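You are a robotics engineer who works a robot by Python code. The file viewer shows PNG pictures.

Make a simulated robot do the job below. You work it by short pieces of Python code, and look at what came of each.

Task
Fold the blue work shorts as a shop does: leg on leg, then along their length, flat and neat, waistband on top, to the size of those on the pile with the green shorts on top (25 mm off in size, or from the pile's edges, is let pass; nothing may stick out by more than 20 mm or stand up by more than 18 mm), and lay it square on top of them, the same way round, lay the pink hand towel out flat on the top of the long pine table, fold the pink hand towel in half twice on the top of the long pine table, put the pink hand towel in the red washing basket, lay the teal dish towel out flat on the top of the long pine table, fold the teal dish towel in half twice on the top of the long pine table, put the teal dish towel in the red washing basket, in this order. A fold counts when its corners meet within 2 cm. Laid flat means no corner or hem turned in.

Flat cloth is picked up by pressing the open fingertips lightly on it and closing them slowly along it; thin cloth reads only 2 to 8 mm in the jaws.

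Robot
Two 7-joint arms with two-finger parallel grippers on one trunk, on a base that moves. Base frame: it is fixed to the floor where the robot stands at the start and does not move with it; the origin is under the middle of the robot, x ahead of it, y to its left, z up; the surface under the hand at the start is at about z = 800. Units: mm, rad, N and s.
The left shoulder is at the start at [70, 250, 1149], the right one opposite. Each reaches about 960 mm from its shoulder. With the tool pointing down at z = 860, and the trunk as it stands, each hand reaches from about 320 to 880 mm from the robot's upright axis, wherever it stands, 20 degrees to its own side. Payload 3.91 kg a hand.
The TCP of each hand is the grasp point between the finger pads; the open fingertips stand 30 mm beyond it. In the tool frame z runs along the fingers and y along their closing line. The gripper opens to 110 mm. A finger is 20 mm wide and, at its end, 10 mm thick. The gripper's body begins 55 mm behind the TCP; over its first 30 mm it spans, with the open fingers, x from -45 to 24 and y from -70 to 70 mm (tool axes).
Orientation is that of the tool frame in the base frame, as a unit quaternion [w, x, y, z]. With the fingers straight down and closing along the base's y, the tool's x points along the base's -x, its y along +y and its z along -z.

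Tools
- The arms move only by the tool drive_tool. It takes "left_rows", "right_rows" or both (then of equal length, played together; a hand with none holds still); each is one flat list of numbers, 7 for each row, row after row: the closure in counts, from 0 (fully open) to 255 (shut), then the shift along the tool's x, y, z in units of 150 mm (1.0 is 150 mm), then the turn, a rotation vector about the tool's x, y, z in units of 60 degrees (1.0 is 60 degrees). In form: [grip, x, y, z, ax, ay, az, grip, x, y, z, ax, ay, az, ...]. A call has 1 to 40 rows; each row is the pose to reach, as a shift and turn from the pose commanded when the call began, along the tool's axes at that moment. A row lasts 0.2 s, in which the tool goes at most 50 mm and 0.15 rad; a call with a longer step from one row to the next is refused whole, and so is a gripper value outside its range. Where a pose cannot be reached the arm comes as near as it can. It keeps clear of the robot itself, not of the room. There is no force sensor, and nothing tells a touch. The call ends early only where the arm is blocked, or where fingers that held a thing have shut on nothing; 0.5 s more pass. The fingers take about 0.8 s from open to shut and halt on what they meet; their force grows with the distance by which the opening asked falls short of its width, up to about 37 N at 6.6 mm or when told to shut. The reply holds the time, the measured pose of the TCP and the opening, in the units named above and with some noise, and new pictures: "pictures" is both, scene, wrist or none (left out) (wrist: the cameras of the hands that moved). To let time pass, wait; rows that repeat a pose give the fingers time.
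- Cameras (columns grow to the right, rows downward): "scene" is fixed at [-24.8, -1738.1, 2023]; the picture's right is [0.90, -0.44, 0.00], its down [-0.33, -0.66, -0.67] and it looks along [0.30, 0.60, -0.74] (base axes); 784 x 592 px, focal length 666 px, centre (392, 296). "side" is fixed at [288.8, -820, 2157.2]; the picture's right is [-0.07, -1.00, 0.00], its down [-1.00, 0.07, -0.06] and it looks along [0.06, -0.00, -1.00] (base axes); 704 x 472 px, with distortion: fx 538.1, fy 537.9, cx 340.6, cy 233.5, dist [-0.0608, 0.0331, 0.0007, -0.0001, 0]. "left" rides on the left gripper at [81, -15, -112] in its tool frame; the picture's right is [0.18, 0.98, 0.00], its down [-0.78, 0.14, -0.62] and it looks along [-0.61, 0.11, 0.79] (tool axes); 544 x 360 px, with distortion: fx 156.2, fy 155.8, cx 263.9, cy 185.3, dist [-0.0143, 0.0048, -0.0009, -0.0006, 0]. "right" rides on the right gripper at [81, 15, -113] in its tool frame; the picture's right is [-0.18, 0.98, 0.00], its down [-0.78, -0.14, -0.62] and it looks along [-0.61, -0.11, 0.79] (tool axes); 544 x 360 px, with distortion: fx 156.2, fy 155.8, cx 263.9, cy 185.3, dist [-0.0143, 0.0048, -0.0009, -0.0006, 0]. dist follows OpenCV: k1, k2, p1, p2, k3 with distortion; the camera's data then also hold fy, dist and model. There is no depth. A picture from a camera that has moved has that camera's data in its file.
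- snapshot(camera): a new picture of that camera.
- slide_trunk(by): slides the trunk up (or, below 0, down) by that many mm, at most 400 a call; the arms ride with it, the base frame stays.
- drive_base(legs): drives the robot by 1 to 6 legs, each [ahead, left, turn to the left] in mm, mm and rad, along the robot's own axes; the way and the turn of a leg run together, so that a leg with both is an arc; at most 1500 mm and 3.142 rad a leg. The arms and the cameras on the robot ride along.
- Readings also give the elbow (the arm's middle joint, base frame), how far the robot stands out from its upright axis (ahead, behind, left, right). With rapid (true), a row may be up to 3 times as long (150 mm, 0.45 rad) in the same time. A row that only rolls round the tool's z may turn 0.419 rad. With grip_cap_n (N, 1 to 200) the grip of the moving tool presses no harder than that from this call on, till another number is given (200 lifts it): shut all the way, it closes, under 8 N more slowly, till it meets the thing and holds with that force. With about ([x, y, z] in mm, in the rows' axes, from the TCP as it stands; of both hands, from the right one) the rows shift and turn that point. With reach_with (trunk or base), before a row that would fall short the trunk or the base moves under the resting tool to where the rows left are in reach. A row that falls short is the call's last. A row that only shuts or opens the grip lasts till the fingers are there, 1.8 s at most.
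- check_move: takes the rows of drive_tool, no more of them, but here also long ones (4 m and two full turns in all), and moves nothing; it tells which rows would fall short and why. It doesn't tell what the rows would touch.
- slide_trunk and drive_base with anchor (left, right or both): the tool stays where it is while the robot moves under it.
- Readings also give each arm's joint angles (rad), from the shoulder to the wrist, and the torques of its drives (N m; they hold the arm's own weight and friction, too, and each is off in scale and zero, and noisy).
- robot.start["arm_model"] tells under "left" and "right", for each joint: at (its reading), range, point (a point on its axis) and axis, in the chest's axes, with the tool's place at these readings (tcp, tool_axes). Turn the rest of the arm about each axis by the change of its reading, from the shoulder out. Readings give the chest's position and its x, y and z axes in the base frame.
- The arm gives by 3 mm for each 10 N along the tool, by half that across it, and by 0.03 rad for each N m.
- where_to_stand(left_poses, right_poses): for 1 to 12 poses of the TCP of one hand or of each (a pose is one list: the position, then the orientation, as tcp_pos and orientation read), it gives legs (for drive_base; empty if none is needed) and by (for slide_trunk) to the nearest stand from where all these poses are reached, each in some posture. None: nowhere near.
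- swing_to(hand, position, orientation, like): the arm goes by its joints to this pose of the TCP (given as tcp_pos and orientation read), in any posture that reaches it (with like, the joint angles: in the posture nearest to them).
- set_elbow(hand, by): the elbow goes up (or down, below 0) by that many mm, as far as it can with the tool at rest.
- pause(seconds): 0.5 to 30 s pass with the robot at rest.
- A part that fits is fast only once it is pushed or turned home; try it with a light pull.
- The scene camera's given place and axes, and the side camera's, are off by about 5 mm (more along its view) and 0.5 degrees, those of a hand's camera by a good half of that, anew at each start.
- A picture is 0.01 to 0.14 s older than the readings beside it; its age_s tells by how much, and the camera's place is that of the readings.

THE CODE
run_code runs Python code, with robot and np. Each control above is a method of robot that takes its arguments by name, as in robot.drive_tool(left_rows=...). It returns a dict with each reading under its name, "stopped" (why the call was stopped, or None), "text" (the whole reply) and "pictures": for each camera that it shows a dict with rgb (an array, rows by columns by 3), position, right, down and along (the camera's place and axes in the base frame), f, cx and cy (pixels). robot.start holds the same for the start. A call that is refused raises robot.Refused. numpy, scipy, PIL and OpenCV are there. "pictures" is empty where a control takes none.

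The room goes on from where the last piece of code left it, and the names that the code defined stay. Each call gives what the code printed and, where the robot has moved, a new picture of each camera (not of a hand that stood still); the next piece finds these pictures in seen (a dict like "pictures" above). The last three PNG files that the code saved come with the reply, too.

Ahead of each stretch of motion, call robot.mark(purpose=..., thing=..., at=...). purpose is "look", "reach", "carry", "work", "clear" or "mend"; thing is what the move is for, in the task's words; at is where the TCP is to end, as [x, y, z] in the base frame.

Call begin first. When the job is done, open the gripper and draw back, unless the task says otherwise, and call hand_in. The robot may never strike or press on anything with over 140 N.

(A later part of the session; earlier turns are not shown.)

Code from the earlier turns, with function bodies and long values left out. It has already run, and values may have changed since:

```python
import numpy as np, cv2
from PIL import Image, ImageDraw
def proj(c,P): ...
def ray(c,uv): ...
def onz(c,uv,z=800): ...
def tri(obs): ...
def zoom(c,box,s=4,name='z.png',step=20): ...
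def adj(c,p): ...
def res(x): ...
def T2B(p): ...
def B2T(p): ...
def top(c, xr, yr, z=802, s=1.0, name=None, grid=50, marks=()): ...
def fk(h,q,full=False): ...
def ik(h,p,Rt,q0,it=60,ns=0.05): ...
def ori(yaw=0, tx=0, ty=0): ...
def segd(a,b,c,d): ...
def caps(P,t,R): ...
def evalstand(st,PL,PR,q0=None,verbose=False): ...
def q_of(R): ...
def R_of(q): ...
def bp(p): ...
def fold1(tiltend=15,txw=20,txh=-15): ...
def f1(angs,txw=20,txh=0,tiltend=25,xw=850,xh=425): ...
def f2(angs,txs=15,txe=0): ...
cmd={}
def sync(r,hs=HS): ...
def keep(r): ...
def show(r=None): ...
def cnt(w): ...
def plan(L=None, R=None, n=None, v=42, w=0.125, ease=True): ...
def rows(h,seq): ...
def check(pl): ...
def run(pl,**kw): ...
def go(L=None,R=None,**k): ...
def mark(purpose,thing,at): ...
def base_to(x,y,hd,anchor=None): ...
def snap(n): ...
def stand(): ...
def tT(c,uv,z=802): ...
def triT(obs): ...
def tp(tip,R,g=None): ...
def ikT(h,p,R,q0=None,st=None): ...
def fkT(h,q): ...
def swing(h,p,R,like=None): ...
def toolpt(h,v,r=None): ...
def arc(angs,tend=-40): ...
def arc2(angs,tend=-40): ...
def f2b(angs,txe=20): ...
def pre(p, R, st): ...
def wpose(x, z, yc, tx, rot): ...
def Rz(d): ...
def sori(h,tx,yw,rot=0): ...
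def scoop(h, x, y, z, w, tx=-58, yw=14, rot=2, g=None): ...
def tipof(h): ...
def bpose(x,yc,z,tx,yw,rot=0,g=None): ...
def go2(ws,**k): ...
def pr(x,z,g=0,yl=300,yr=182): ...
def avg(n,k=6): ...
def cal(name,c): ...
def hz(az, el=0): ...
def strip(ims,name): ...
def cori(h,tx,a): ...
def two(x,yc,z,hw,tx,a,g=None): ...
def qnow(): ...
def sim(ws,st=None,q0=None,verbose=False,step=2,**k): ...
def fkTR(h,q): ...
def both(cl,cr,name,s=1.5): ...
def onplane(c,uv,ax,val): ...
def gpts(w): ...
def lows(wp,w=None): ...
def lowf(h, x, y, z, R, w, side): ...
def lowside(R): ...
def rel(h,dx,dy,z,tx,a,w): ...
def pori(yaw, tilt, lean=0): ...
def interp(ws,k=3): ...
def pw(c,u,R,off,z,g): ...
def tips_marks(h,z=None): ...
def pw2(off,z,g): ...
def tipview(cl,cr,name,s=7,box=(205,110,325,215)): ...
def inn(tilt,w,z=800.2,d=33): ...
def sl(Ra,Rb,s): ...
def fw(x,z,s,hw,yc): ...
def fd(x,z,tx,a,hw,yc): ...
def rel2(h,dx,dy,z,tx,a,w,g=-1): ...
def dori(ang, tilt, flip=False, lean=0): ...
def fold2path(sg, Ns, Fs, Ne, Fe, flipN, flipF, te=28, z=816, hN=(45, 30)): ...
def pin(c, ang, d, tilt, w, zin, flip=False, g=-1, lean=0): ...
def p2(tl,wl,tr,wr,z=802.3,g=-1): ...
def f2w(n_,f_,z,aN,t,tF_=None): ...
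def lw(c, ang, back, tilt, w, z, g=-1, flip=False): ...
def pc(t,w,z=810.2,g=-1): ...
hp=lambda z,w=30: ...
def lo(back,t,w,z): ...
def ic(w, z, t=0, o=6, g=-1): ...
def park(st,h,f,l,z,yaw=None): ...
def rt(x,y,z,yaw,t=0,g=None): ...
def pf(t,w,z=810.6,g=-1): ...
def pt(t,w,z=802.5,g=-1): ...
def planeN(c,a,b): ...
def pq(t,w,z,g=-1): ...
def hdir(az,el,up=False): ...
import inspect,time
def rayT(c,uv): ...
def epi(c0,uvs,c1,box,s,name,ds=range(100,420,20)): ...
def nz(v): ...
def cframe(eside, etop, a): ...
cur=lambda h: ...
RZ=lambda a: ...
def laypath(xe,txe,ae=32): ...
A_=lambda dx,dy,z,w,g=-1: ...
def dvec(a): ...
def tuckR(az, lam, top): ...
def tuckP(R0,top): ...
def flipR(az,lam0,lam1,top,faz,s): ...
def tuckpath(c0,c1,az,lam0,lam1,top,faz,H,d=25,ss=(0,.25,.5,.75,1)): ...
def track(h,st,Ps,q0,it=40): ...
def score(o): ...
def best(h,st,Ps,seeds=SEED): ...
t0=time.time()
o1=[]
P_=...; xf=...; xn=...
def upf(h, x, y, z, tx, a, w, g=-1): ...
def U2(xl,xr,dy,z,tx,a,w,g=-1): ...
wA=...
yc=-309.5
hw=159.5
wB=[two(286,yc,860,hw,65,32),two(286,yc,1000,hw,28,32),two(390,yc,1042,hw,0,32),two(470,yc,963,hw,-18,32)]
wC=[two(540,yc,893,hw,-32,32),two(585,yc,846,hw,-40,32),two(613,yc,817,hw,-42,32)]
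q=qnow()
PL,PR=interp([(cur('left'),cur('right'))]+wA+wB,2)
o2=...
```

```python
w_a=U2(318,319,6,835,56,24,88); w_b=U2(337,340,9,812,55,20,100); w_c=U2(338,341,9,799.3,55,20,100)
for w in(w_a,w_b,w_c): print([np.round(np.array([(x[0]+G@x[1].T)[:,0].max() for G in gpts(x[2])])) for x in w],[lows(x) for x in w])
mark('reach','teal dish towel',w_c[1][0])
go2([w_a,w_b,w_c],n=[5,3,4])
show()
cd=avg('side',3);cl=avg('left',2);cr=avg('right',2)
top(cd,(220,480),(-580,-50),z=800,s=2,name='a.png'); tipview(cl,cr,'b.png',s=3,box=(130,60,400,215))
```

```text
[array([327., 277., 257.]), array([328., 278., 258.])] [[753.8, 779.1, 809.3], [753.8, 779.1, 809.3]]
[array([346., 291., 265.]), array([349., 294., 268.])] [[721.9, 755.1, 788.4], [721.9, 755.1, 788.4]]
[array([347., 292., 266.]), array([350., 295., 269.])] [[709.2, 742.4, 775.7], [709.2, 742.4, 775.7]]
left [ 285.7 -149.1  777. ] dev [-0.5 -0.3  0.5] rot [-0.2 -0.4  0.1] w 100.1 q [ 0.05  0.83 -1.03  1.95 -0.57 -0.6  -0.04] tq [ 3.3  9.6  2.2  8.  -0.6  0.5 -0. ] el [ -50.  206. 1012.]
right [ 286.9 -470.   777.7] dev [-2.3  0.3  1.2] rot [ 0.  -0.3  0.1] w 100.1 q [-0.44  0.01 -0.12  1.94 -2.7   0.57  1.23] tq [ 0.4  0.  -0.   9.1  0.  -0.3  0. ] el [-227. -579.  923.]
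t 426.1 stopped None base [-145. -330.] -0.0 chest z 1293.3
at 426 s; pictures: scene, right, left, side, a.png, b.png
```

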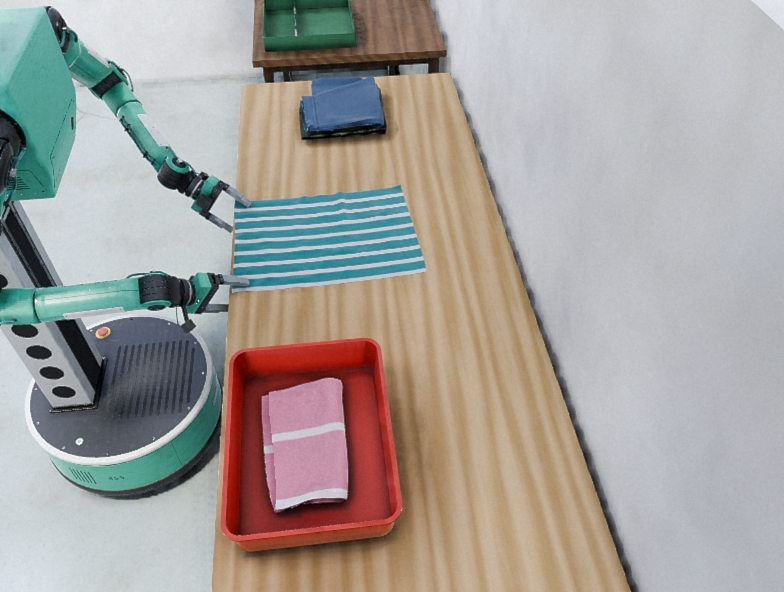

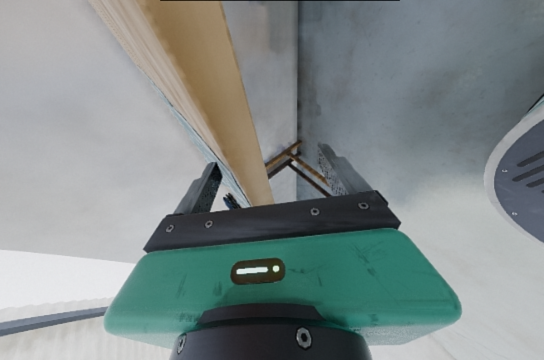

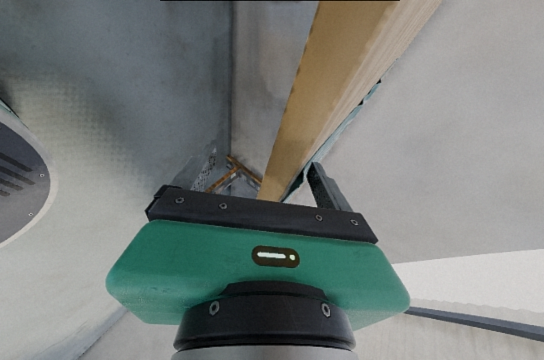

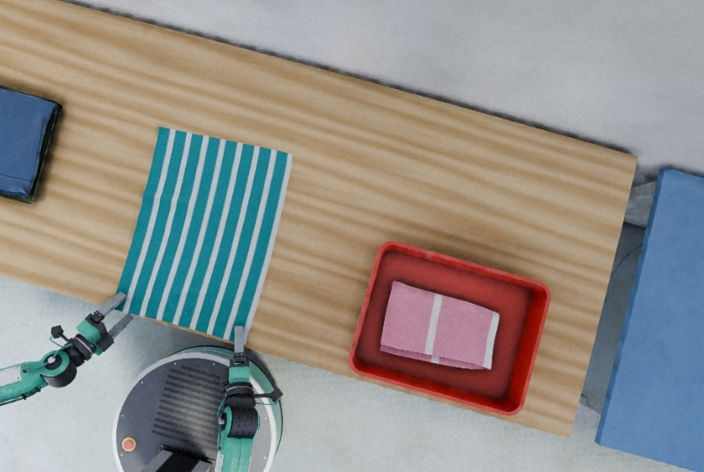

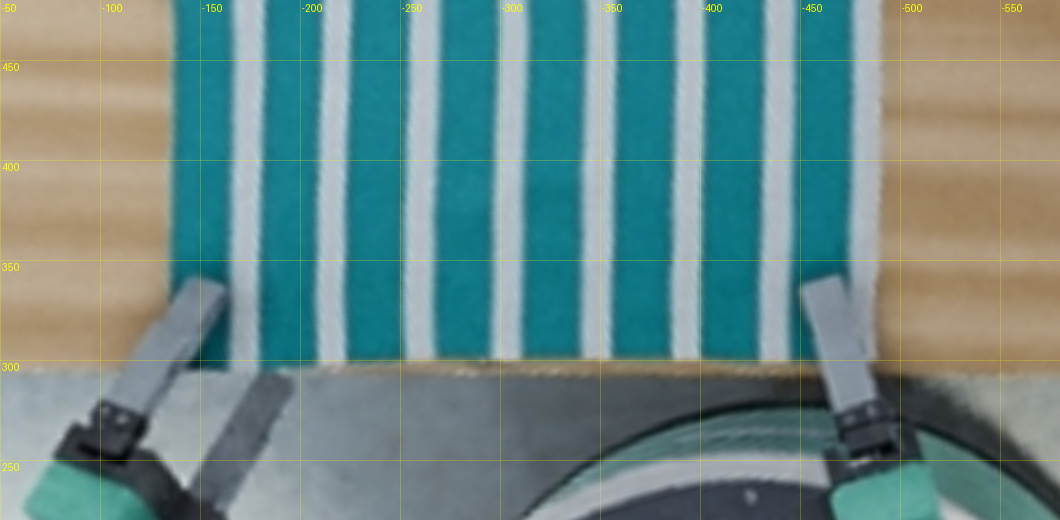

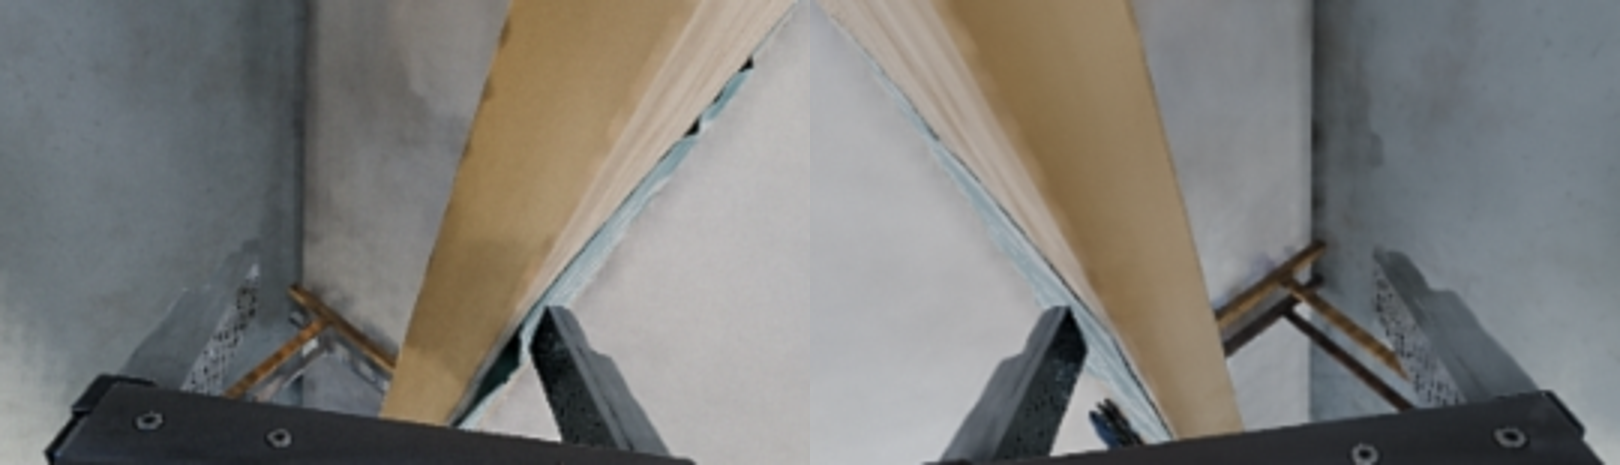

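```python
mark('work','teal dish towel',U2(306,304,9,797.3,55,20,100)[1][0])
go2([U2(338,341,9,797.3,55,20,100)],n=2); show()
go2([U2(306,304,9,797.3,55,20,100)],n=6); show()
cd=avg('side',3);cl=avg('left',2);cr=avg('right',2)
top(cd,(200,820),(-580,-50),z=800,s=1.6,name='a.png'); tipview(cl,cr,'b.png',s=3,box=(130,60,400,215))
```

```text
left [ 285.7 -149.2  776.5] dev [-0.6 -0.4  2. ] rot [-0.3 -0.7  0.1] w 100.4 q [ 0.04  0.83 -1.02  1.95 -0.58 -0.59 -0.03] tq [ 2.5  9.6  1.1  6.3 -0.2  0.6  0. ] el [ -52.  204. 1011.]
right [ 287.  -470.   777.2] dev [-2.2  0.3  2.7] rot [ 0.1 -0.7  0. ] w 100.4 q [-0.44  0.01 -0.12  1.94 -2.7   0.56  1.22] tq [-1.7  0.7  0.3  7.7 -0.1  0.1  0.1] el [-226. -580.  923.]
t 426.8 stopped None base [-145. -330.] -0.0 chest z 1293.3
left [ 254.3 -149.3  776.5] dev [ 0.1 -0.6  2. ] rot [-0.3 -0.8  0.1] w 100.8 q [-0.04  0.84 -1.    1.99 -0.67 -0.61  0.  ] tq [-0.8 10.1  0.   6.4 -0.   0.4  0. ] el [ -74.  208. 1014.]
right [ 250.8 -470.2  777.1] dev [-1.4  0.1  2.6] rot [-0.  -0.7 -0.1] w 100.4 q [-0.53 -0.02 -0.1   1.99 -2.65  0.54  1.12] tq [-3.3  0.3  0.3  7.5 -0.2  0.3  0.1] el [-261. -568.  939.]
t 428.2 stopped None base [-145. -330.] -0.0 chest z 1293.4
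at 428 s; pictures: scene, right, left, side, a.png, b.png
```

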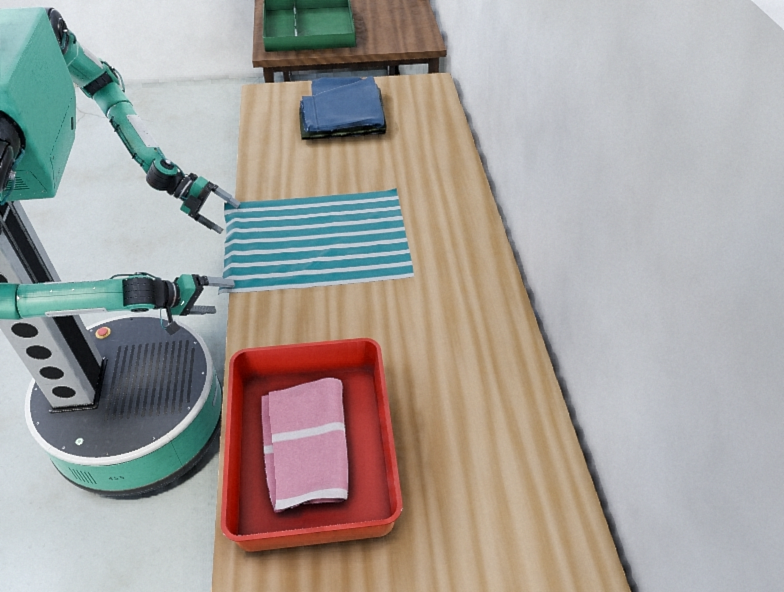

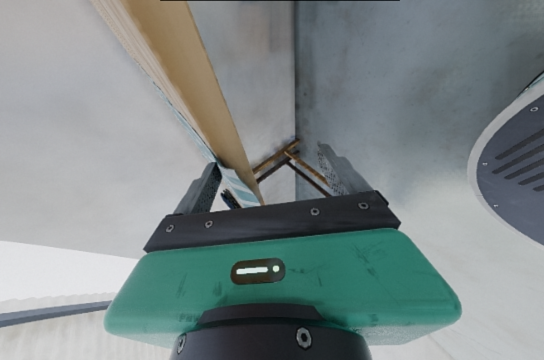

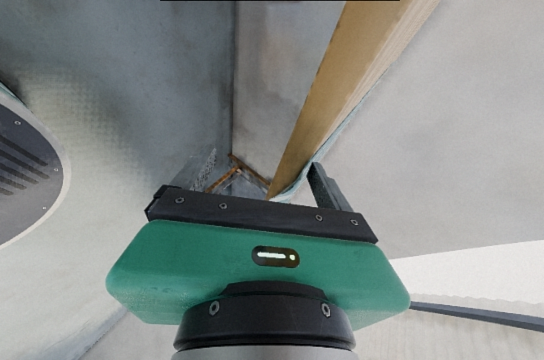

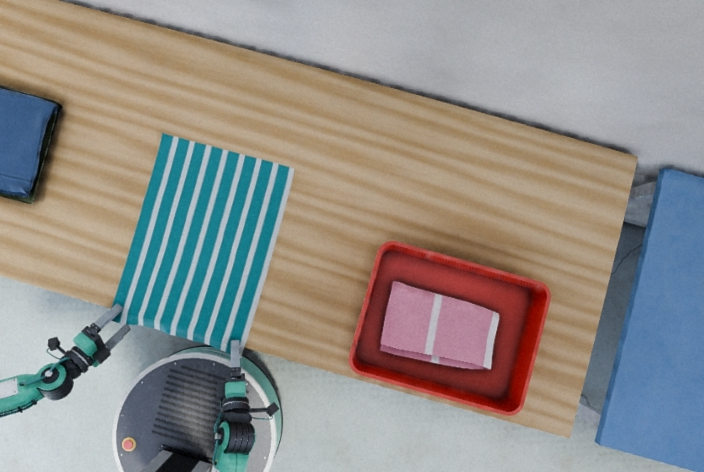

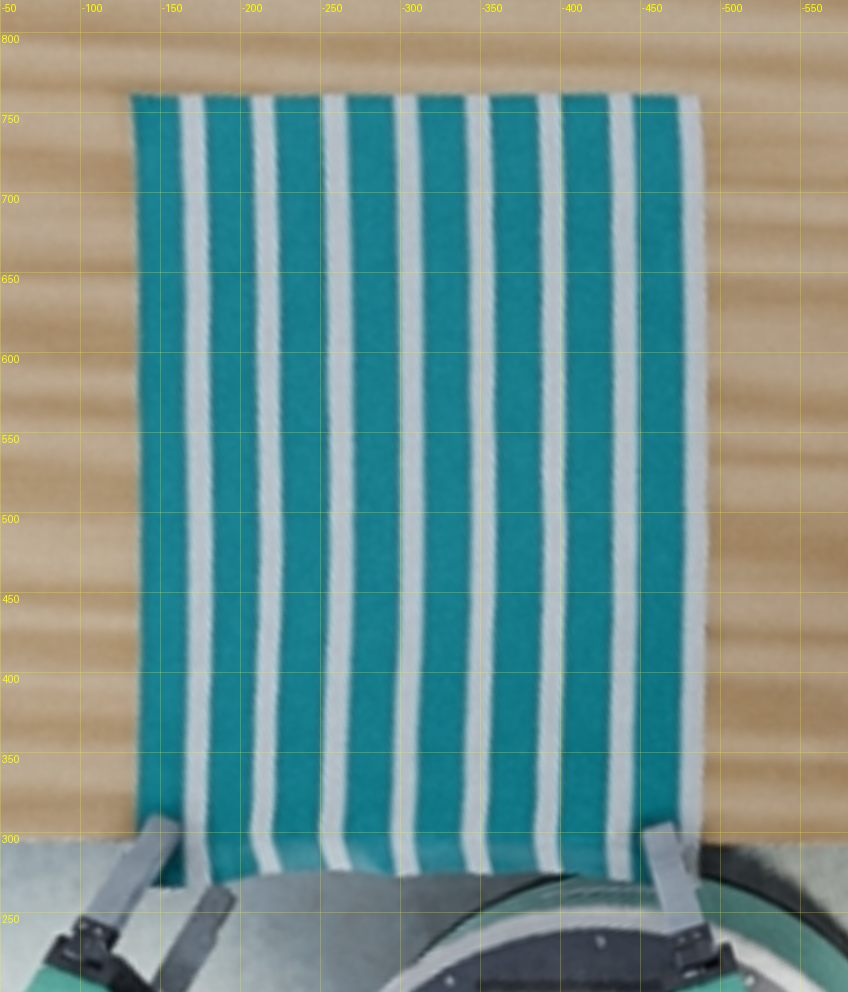

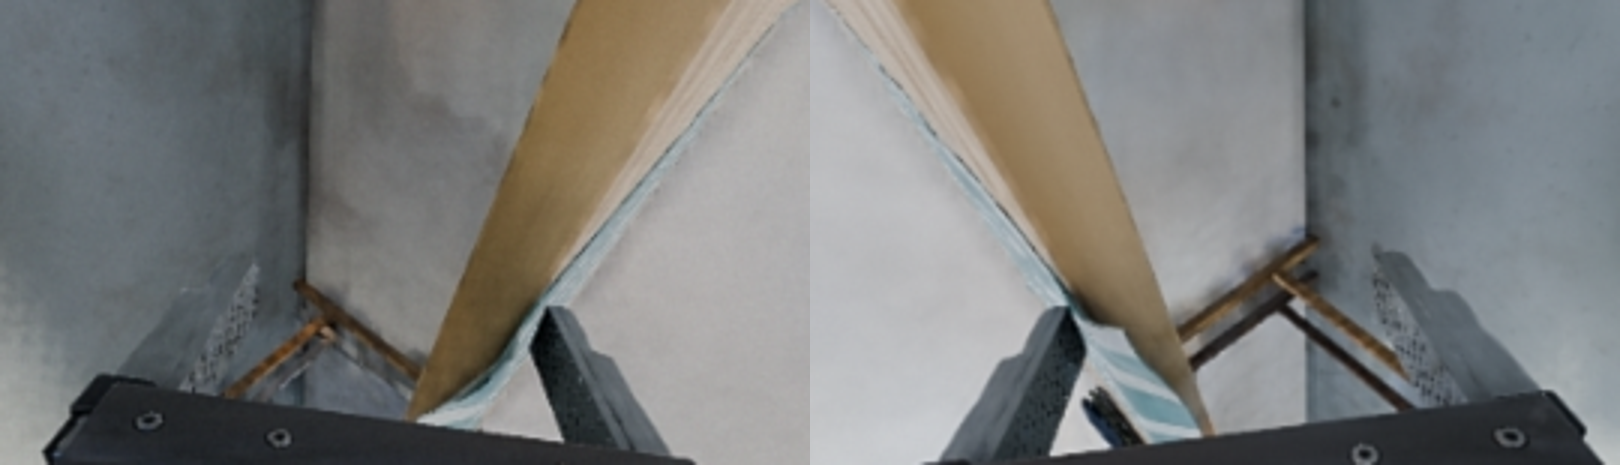

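```python
def lof(h,x,y,z,tx,a,w,g=-1):
    # lower finger: centre of the pad's tip edge at x,y,z
    R=cori(h,tx,a); s=lowside(cori(h,60,a)); return (np.array([x,y,z],float)-R@np.array([0,s*w/2,30.]),R,w if g==-1 else g)
def L2(x,z,tx,a,w,g=-1): return (lof('left',x,-152,z,tx,a,w,g),lof('right',x-0.5,-471,z,tx,a,w,g))
wG=[U2(303,301,9,798.5,55,20,100),U2(299,297,7,807,60,21,92),L2(276,745,82,24,62),L2(288,765,100,25,42)]
for w in wG:
    print([np.round(np.array([(x[0]+G@x[1].T)[:,0].max() for G in gpts(x[2])])) for x in w],[lows(x) for x in w],np.round(w[0][0]+w[0][1]@np.array([0,-lowside(cori('left',60,25))*w[0][2]/2,30])))
mark('reach','teal dish towel',L2(286,800,100,25,2)[1][0])
go2(wG,n=[1,2,4,4])
show()
cd=avg('side',3);cl=avg('left',2);cr=avg('right',2)
top(cd,(200,400),(-580,-50),z=800,s=2,name='a.png'); tipview(cl,cr,'b.png',s=5,box=(190,90,340,215))
```

```text
[array([312., 257., 231.]), array([310., 255., 229.])] [[708.4, 741.6, 774.9], [708.4, 741.6, 774.9]] [ 303. -159.  800.]
[array([307., 251., 228.]), array([305., 249., 226.])] [[718.7, 742.0, 775.7], [718.7, 742.0, 775.7]] [ 299. -157.  809.]
[array([290., 223., 217.]), array([290., 223., 217.])] [[734.5, 713.8, 749.6], [734.5, 713.8, 749.6]] [ 285. -152.  806.]
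[array([294., 231., 226.]), array([293., 230., 225.])] [[754.4, 693.4, 728.9], [754.4, 693.4, 728.9]] [ 281. -152.  806.]
left [ 256.9 -139.7  780.8] dev [-0.7 -0.4 -0.2] rot [ 0.1  0.2 -0.4] w 41.6 q [-0.09  0.72 -1.01  1.6  -2.16 -0.9   0.98] tq [ 2.2  9.3  1.6  7.7 -0.8 -0.4 -0.1] el [-91. 172. 981.]
right [ 256.1 -483.8  781. ] dev [-0.9 -0.1  0. ] rot [0.3 0.1 0.4] w 42.3 q [-0.26  0.53 -0.71  1.6  -2.5  -0.72  1.14] tq [ 2.8  6.6  2.5  8.9 -0.6 -0.8  0.1] el [-152. -768.  950.]
t 431.5 stopped None base [-145. -330.] -0.0 chest z 1293.2
at 432 s; pictures: scene, right, left, side, a.png, b.png
```

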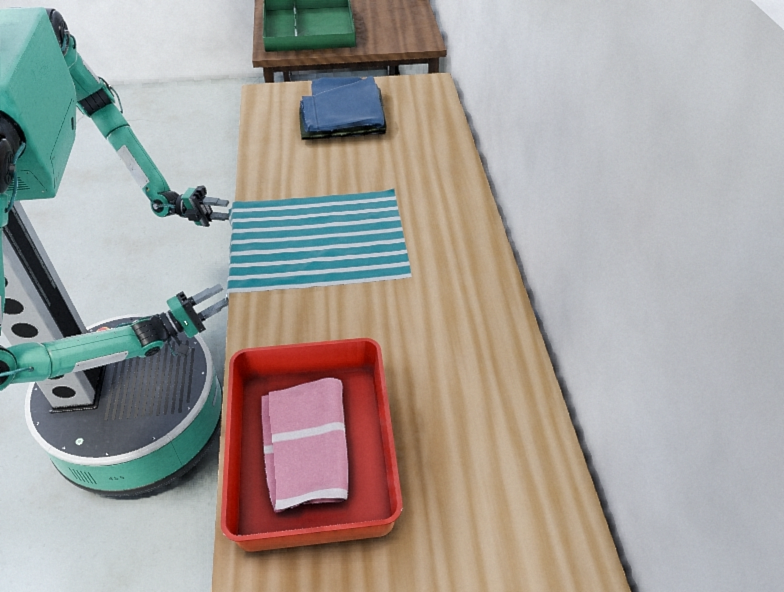

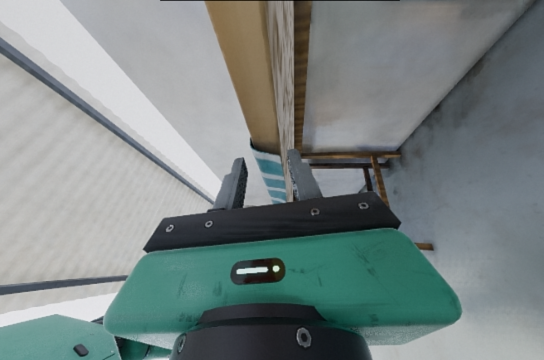

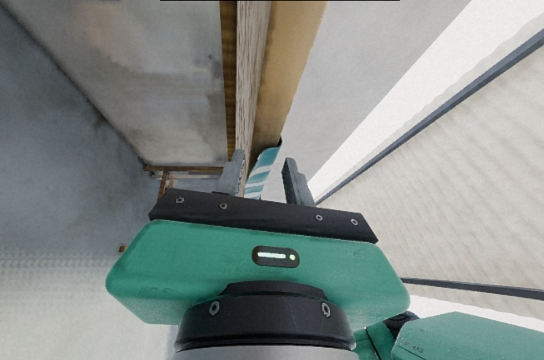

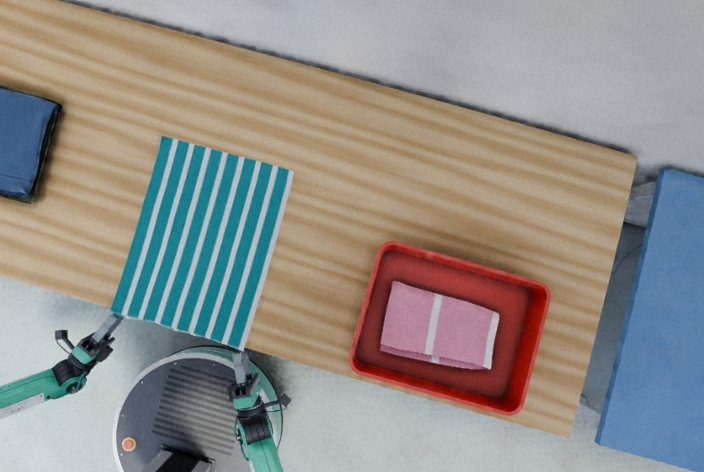

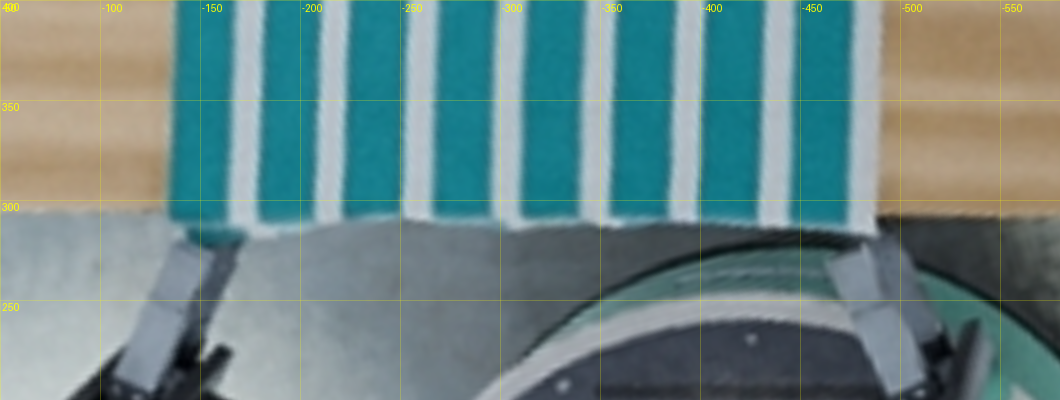

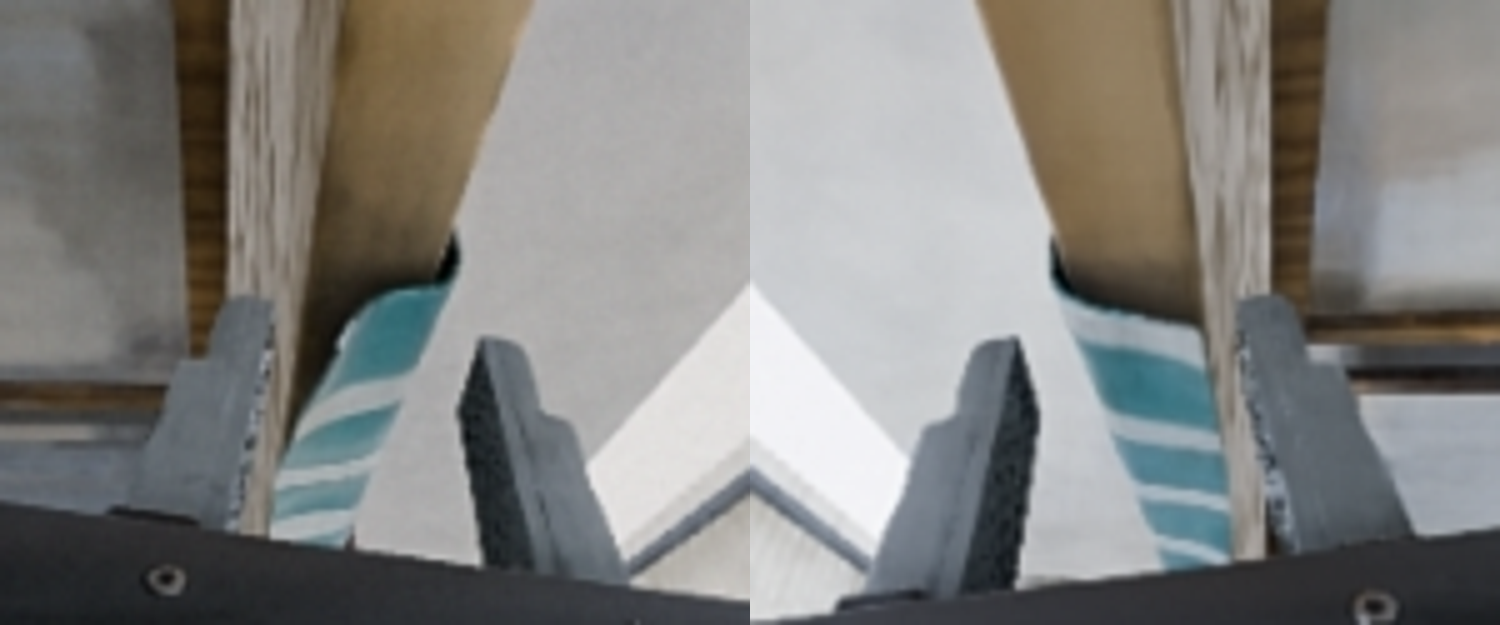

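```python
cd=avg('side',5);cl=avg('left',4);cr=avg('right',4);cs=avg('scene',4)
zoom(cl,(230,125,300,200),10,'s0.png',step=10); zoom(cr,(238,125,308,200),10,'s1.png',step=10)
strip([Image.open(f's{i}.png') for i in(0,1)],'a.png')
zoom(cd,(100,295,150,335),14,'s0.png',step=10); zoom(cd,(215,330,265,370),14,'s1.png',step=10)
strip([Image.open(f's{i}.png') for i in(0,1)],'b.png')
zoom(cs,(205,190,255,230),14,'s0.png',step=10); zoom(cs,(205,275,255,315),14,'s1.png',step=10)
strip([Image.open(f's{i}.png') for i in(0,1)],'c.png')
import os
for n in 'abc': Image.open(n+'.png').save(n+n+'.png')
```

```text
at 432 s; pictures: aa.png, bb.png, cc.png
```

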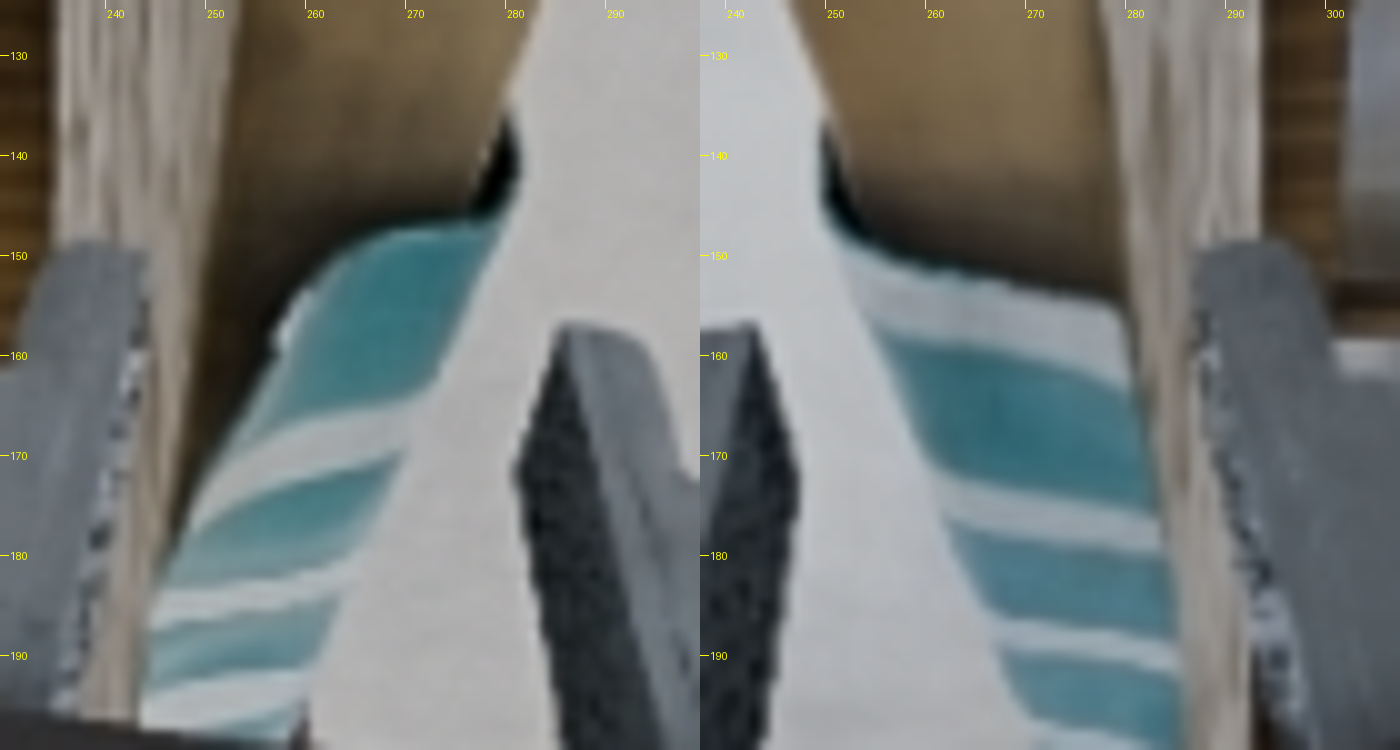

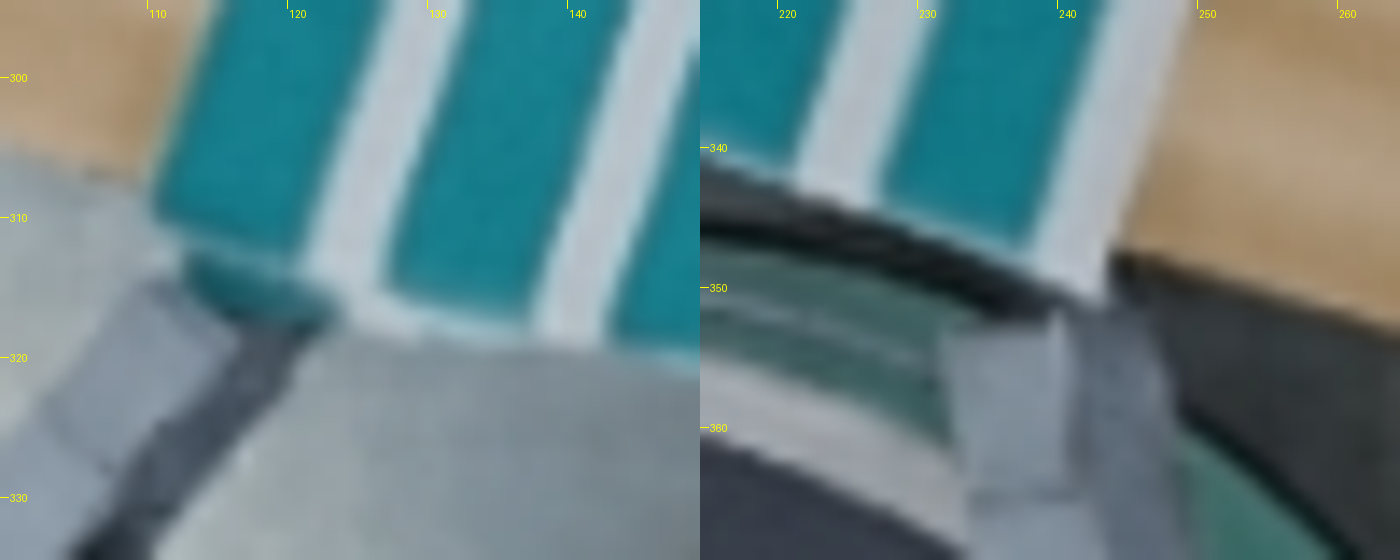

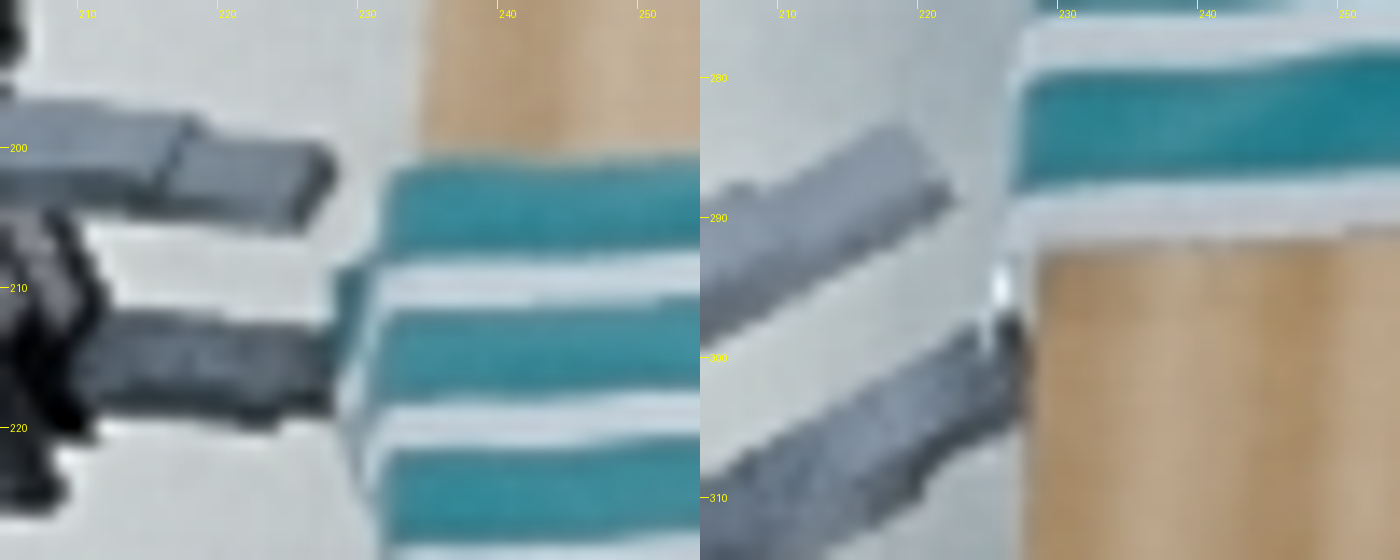

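```python
print('R',triT([(cr,(279.3,155)),(cs,(225,299))]), triT([(cr,(279.3,155)),(cs,(225,299)),(cd,(245,351))]))
print('L',triT([(cl,(257,159)),(cs,(228.3,208.5))]), triT([(cl,(257,159)),(cs,(228.3,208.5)),(cd,(115.5,316.5))]))
print('L side edge',triT([(cl,(266,148)),(cd,(112.5,313))]))
# table face from the top edge (z=799.5) seen by hand cameras
for c,pts in((cl,[(283.5,125),(279,137),(322,10)]),(cr,[(246.5,125),(250,136),(210,10)])):
    print([np.round(tT(c,p,799.5),1).tolist() for p in pts[:2]])
for h,c in(('left',cl),('right',cr)):
    R=cmd[h][1]; s=lowside(cori(h,60,25)); t=tipof(h)
    for x in(-10,10):
        P=t+R@np.array([x,s*21,0]); print(h,x,np.round(P,1),np.round(proj(c,T2B(P[None]))[0],1),np.round(proj(cs,T2B(P[None]))[0],1),np.round(proj(cd,T2B(P[None]))[0],1))
```

```text
R (array([ 282. , -484.4,  772.4]), [array([-0.4,  0.6]), array([0.2, 0.2])]) (array([ 280.3, -487.5,  773.1]), [array([-1.6,  0.1]), array([-0.6,  1. ]), array([-0.6, -0.9])])
L (array([ 276.5, -134.3,  775.8]), [array([-0.1,  0.1]), array([ 0., -0.])]) (array([ 276.7, -140.4,  777.7]), [array([1.1, 3.7]), array([-0.1,  0.8]), array([-1. , -1.7])])
L side edge (array([ 283.9, -133.7,  784.3]), [array([-0.6,  4.4]), array([-0.7, -1.5])])
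[[300.9, -115.2, 799.5], [301.6, -131.3, 799.5]]
[[297.0, -509.6, 799.5], [296.4, -496.7, 799.5]]
left -10 [ 283.8 -161.1  764.3] [242.8 167.9] [231.3 217.5] [125.  313.9]
left 10 [ 292.2 -142.9  765.7] [244.7 151. ] [234.3 212.7] [119.1 308.9]
right -10 [ 283.3 -461.9  764.3] [288.2 167.2] [226.7 294.8] [235.8 345.8]
right 10 [ 291.7 -480.1  765.7] [286.5 150.2] [229.6 299.4] [243.4 344.6]
at 432 s; pictures: none, as the robot has not moved
```

```python
def L3(x,z,w,tx=100,g=-1,dl=0): return (lof('left',x+dl,-149,z,tx,25,w,g),lof('right',x,-474,z,tx,25,w,g))
wS=[L3(288,771,38),L3(281,780,32,dl=1),L3(276,789,26,dl=2),L3(277,797,22,dl=2),L3(283,801,20,98,dl=2),L3(288,802,18,96,dl=2)]
go2(wS,n=[1,2,2,2,2,2])
show()
cd=avg('side',3);cl=avg('left',3);cr=avg('right',3)
top(cd,(200,400),(-580,-50),z=800,s=2,name='a.png'); tipview(cl,cr,'b.png',s=8,box=(220,115,310,205))
```

```text
left [ 261.  -137.1  807.5] dev [-1.1 -0.8 -0.6] rot [0.  0.1 0.2] w 18.9 q [-0.12  0.77 -0.96  1.73 -2.05 -0.79  0.9 ] tq [ 1.6 10.2  2.3  8.3 -0.8 -0.4 -0.1] el [-99. 188. 995.]
right [ 259.  -487.1  808.7] dev [-1.  -0.4  0.6] rot [-0.   0.  -0.1] w 19.2 q [-0.32  0.55 -0.64  1.74 -2.41 -0.57  1.07] tq [ 1.2  7.7  2.9  9.4 -0.6 -0.8  0.1] el [-169. -777.  959.]
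t 434.2 stopped None base [-145. -330.] -0.0 chest z 1293.2
at 434 s; pictures: scene, right, left, side, a.png, b.png
```

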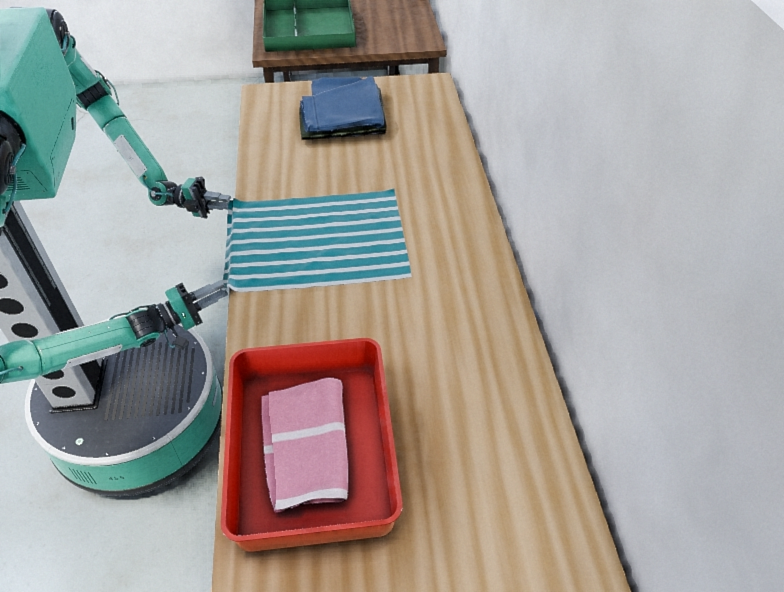

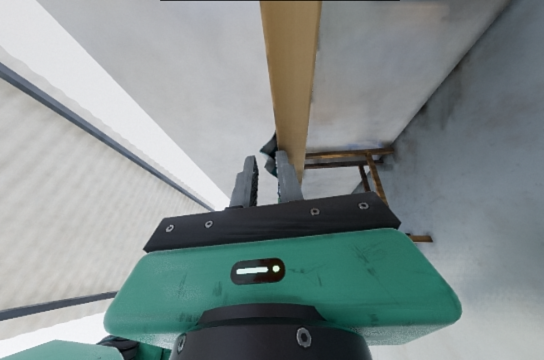

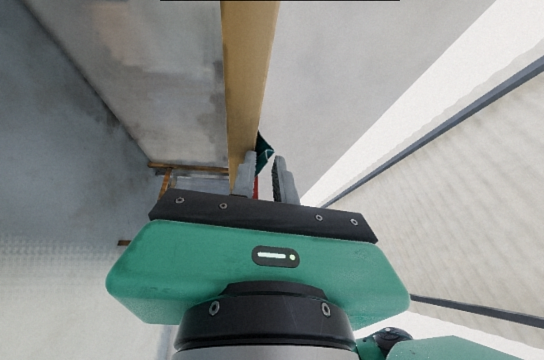

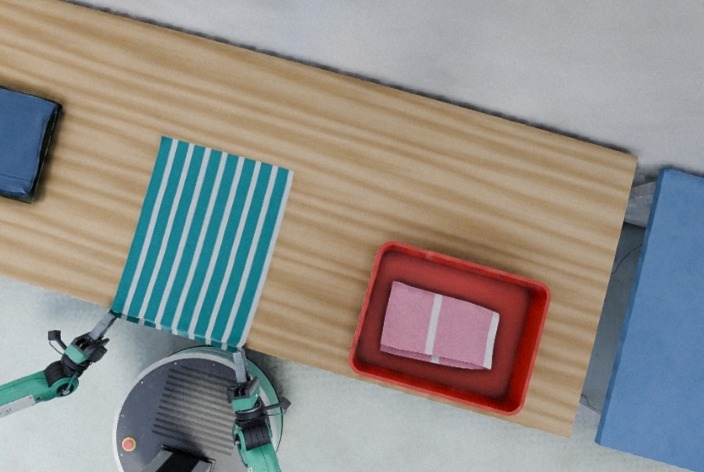

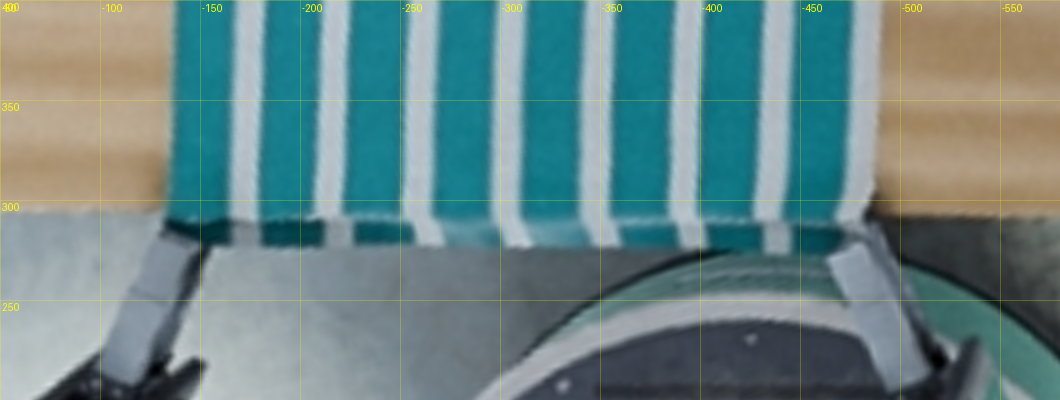

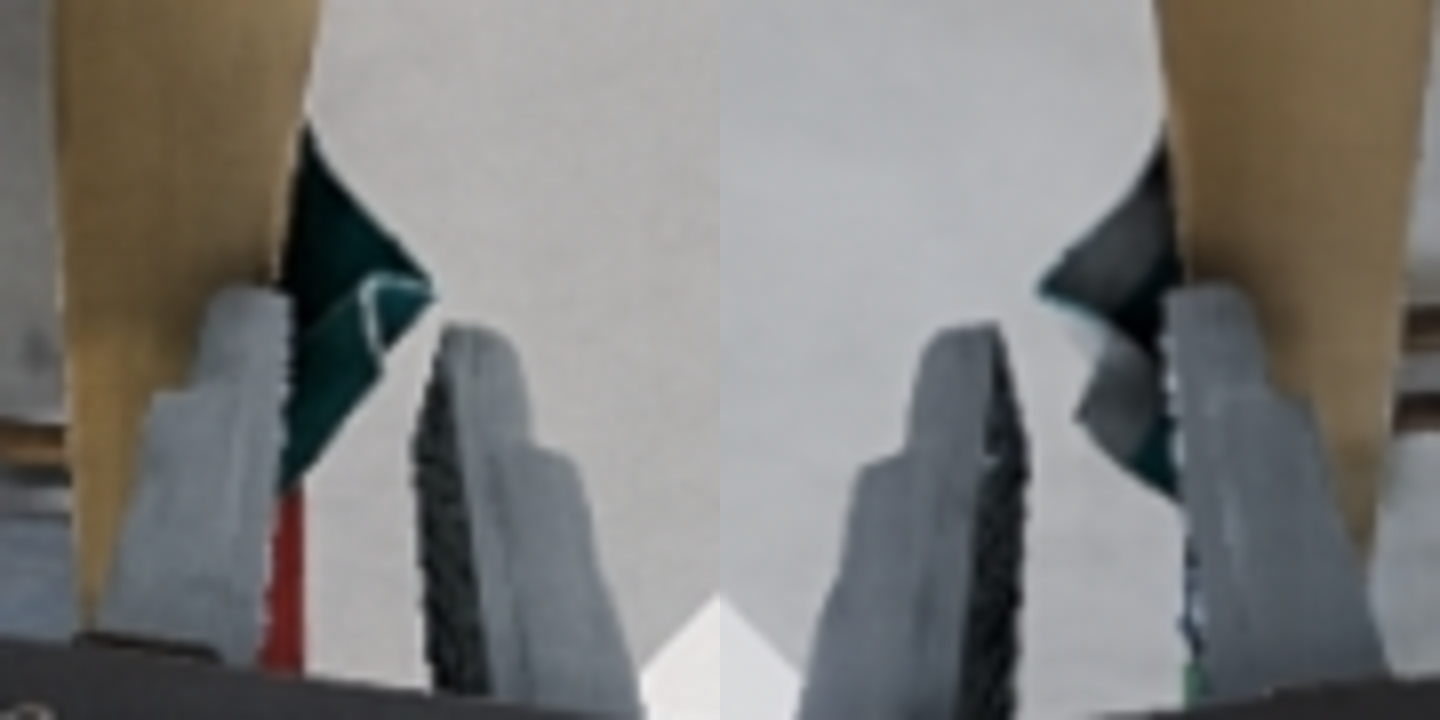

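```python
go2([L3(281,802,15,94,dl=2),L3(277,802,10,92,dl=2)],n=[2,2])
cl=avg('left',2);cr=avg('right',2); tipview(cl,cr,'a.png',s=8,box=(220,115,310,205))
go2([L3(277,802,2,92,0,dl=2)],n=2,grip_cap_n=22)
show()
cd=avg('side',3);cl=avg('left',3);cr=avg('right',3)
top(cd,(200,400),(-580,-50),z=800,s=2,name='c.png'); tipview(cl,cr,'b.png',s=8,box=(220,115,310,205))
```

```text
left [ 251.1 -137.2  801.8] dev [-0.7 -0.9 -0.3] rot [0.1 0.1 0.2] w 1.8 q [-0.15  0.78 -0.95  1.77 -1.99 -0.74  0.87] tq [ 0.7 10.5  1.8  8.5 -0.9 -0.4 -0.1] el [-108.  191.  999.]
right [ 248.4 -486.4  802.4] dev [-1.4  0.3  0.3] rot [0.1 0.1 0.1] w 1.8 q [-0.36  0.54 -0.61  1.77 -2.39 -0.5   1.06] tq [ 0.6  7.2  2.8  9.5 -0.5 -0.8  0. ] el [-183. -775.  962.]
t 436.8 stopped None base [-145. -330.] -0.0 chest z 1292.9
at 437 s; pictures: scene, right, left, side, a.png, c.png, b.png
```

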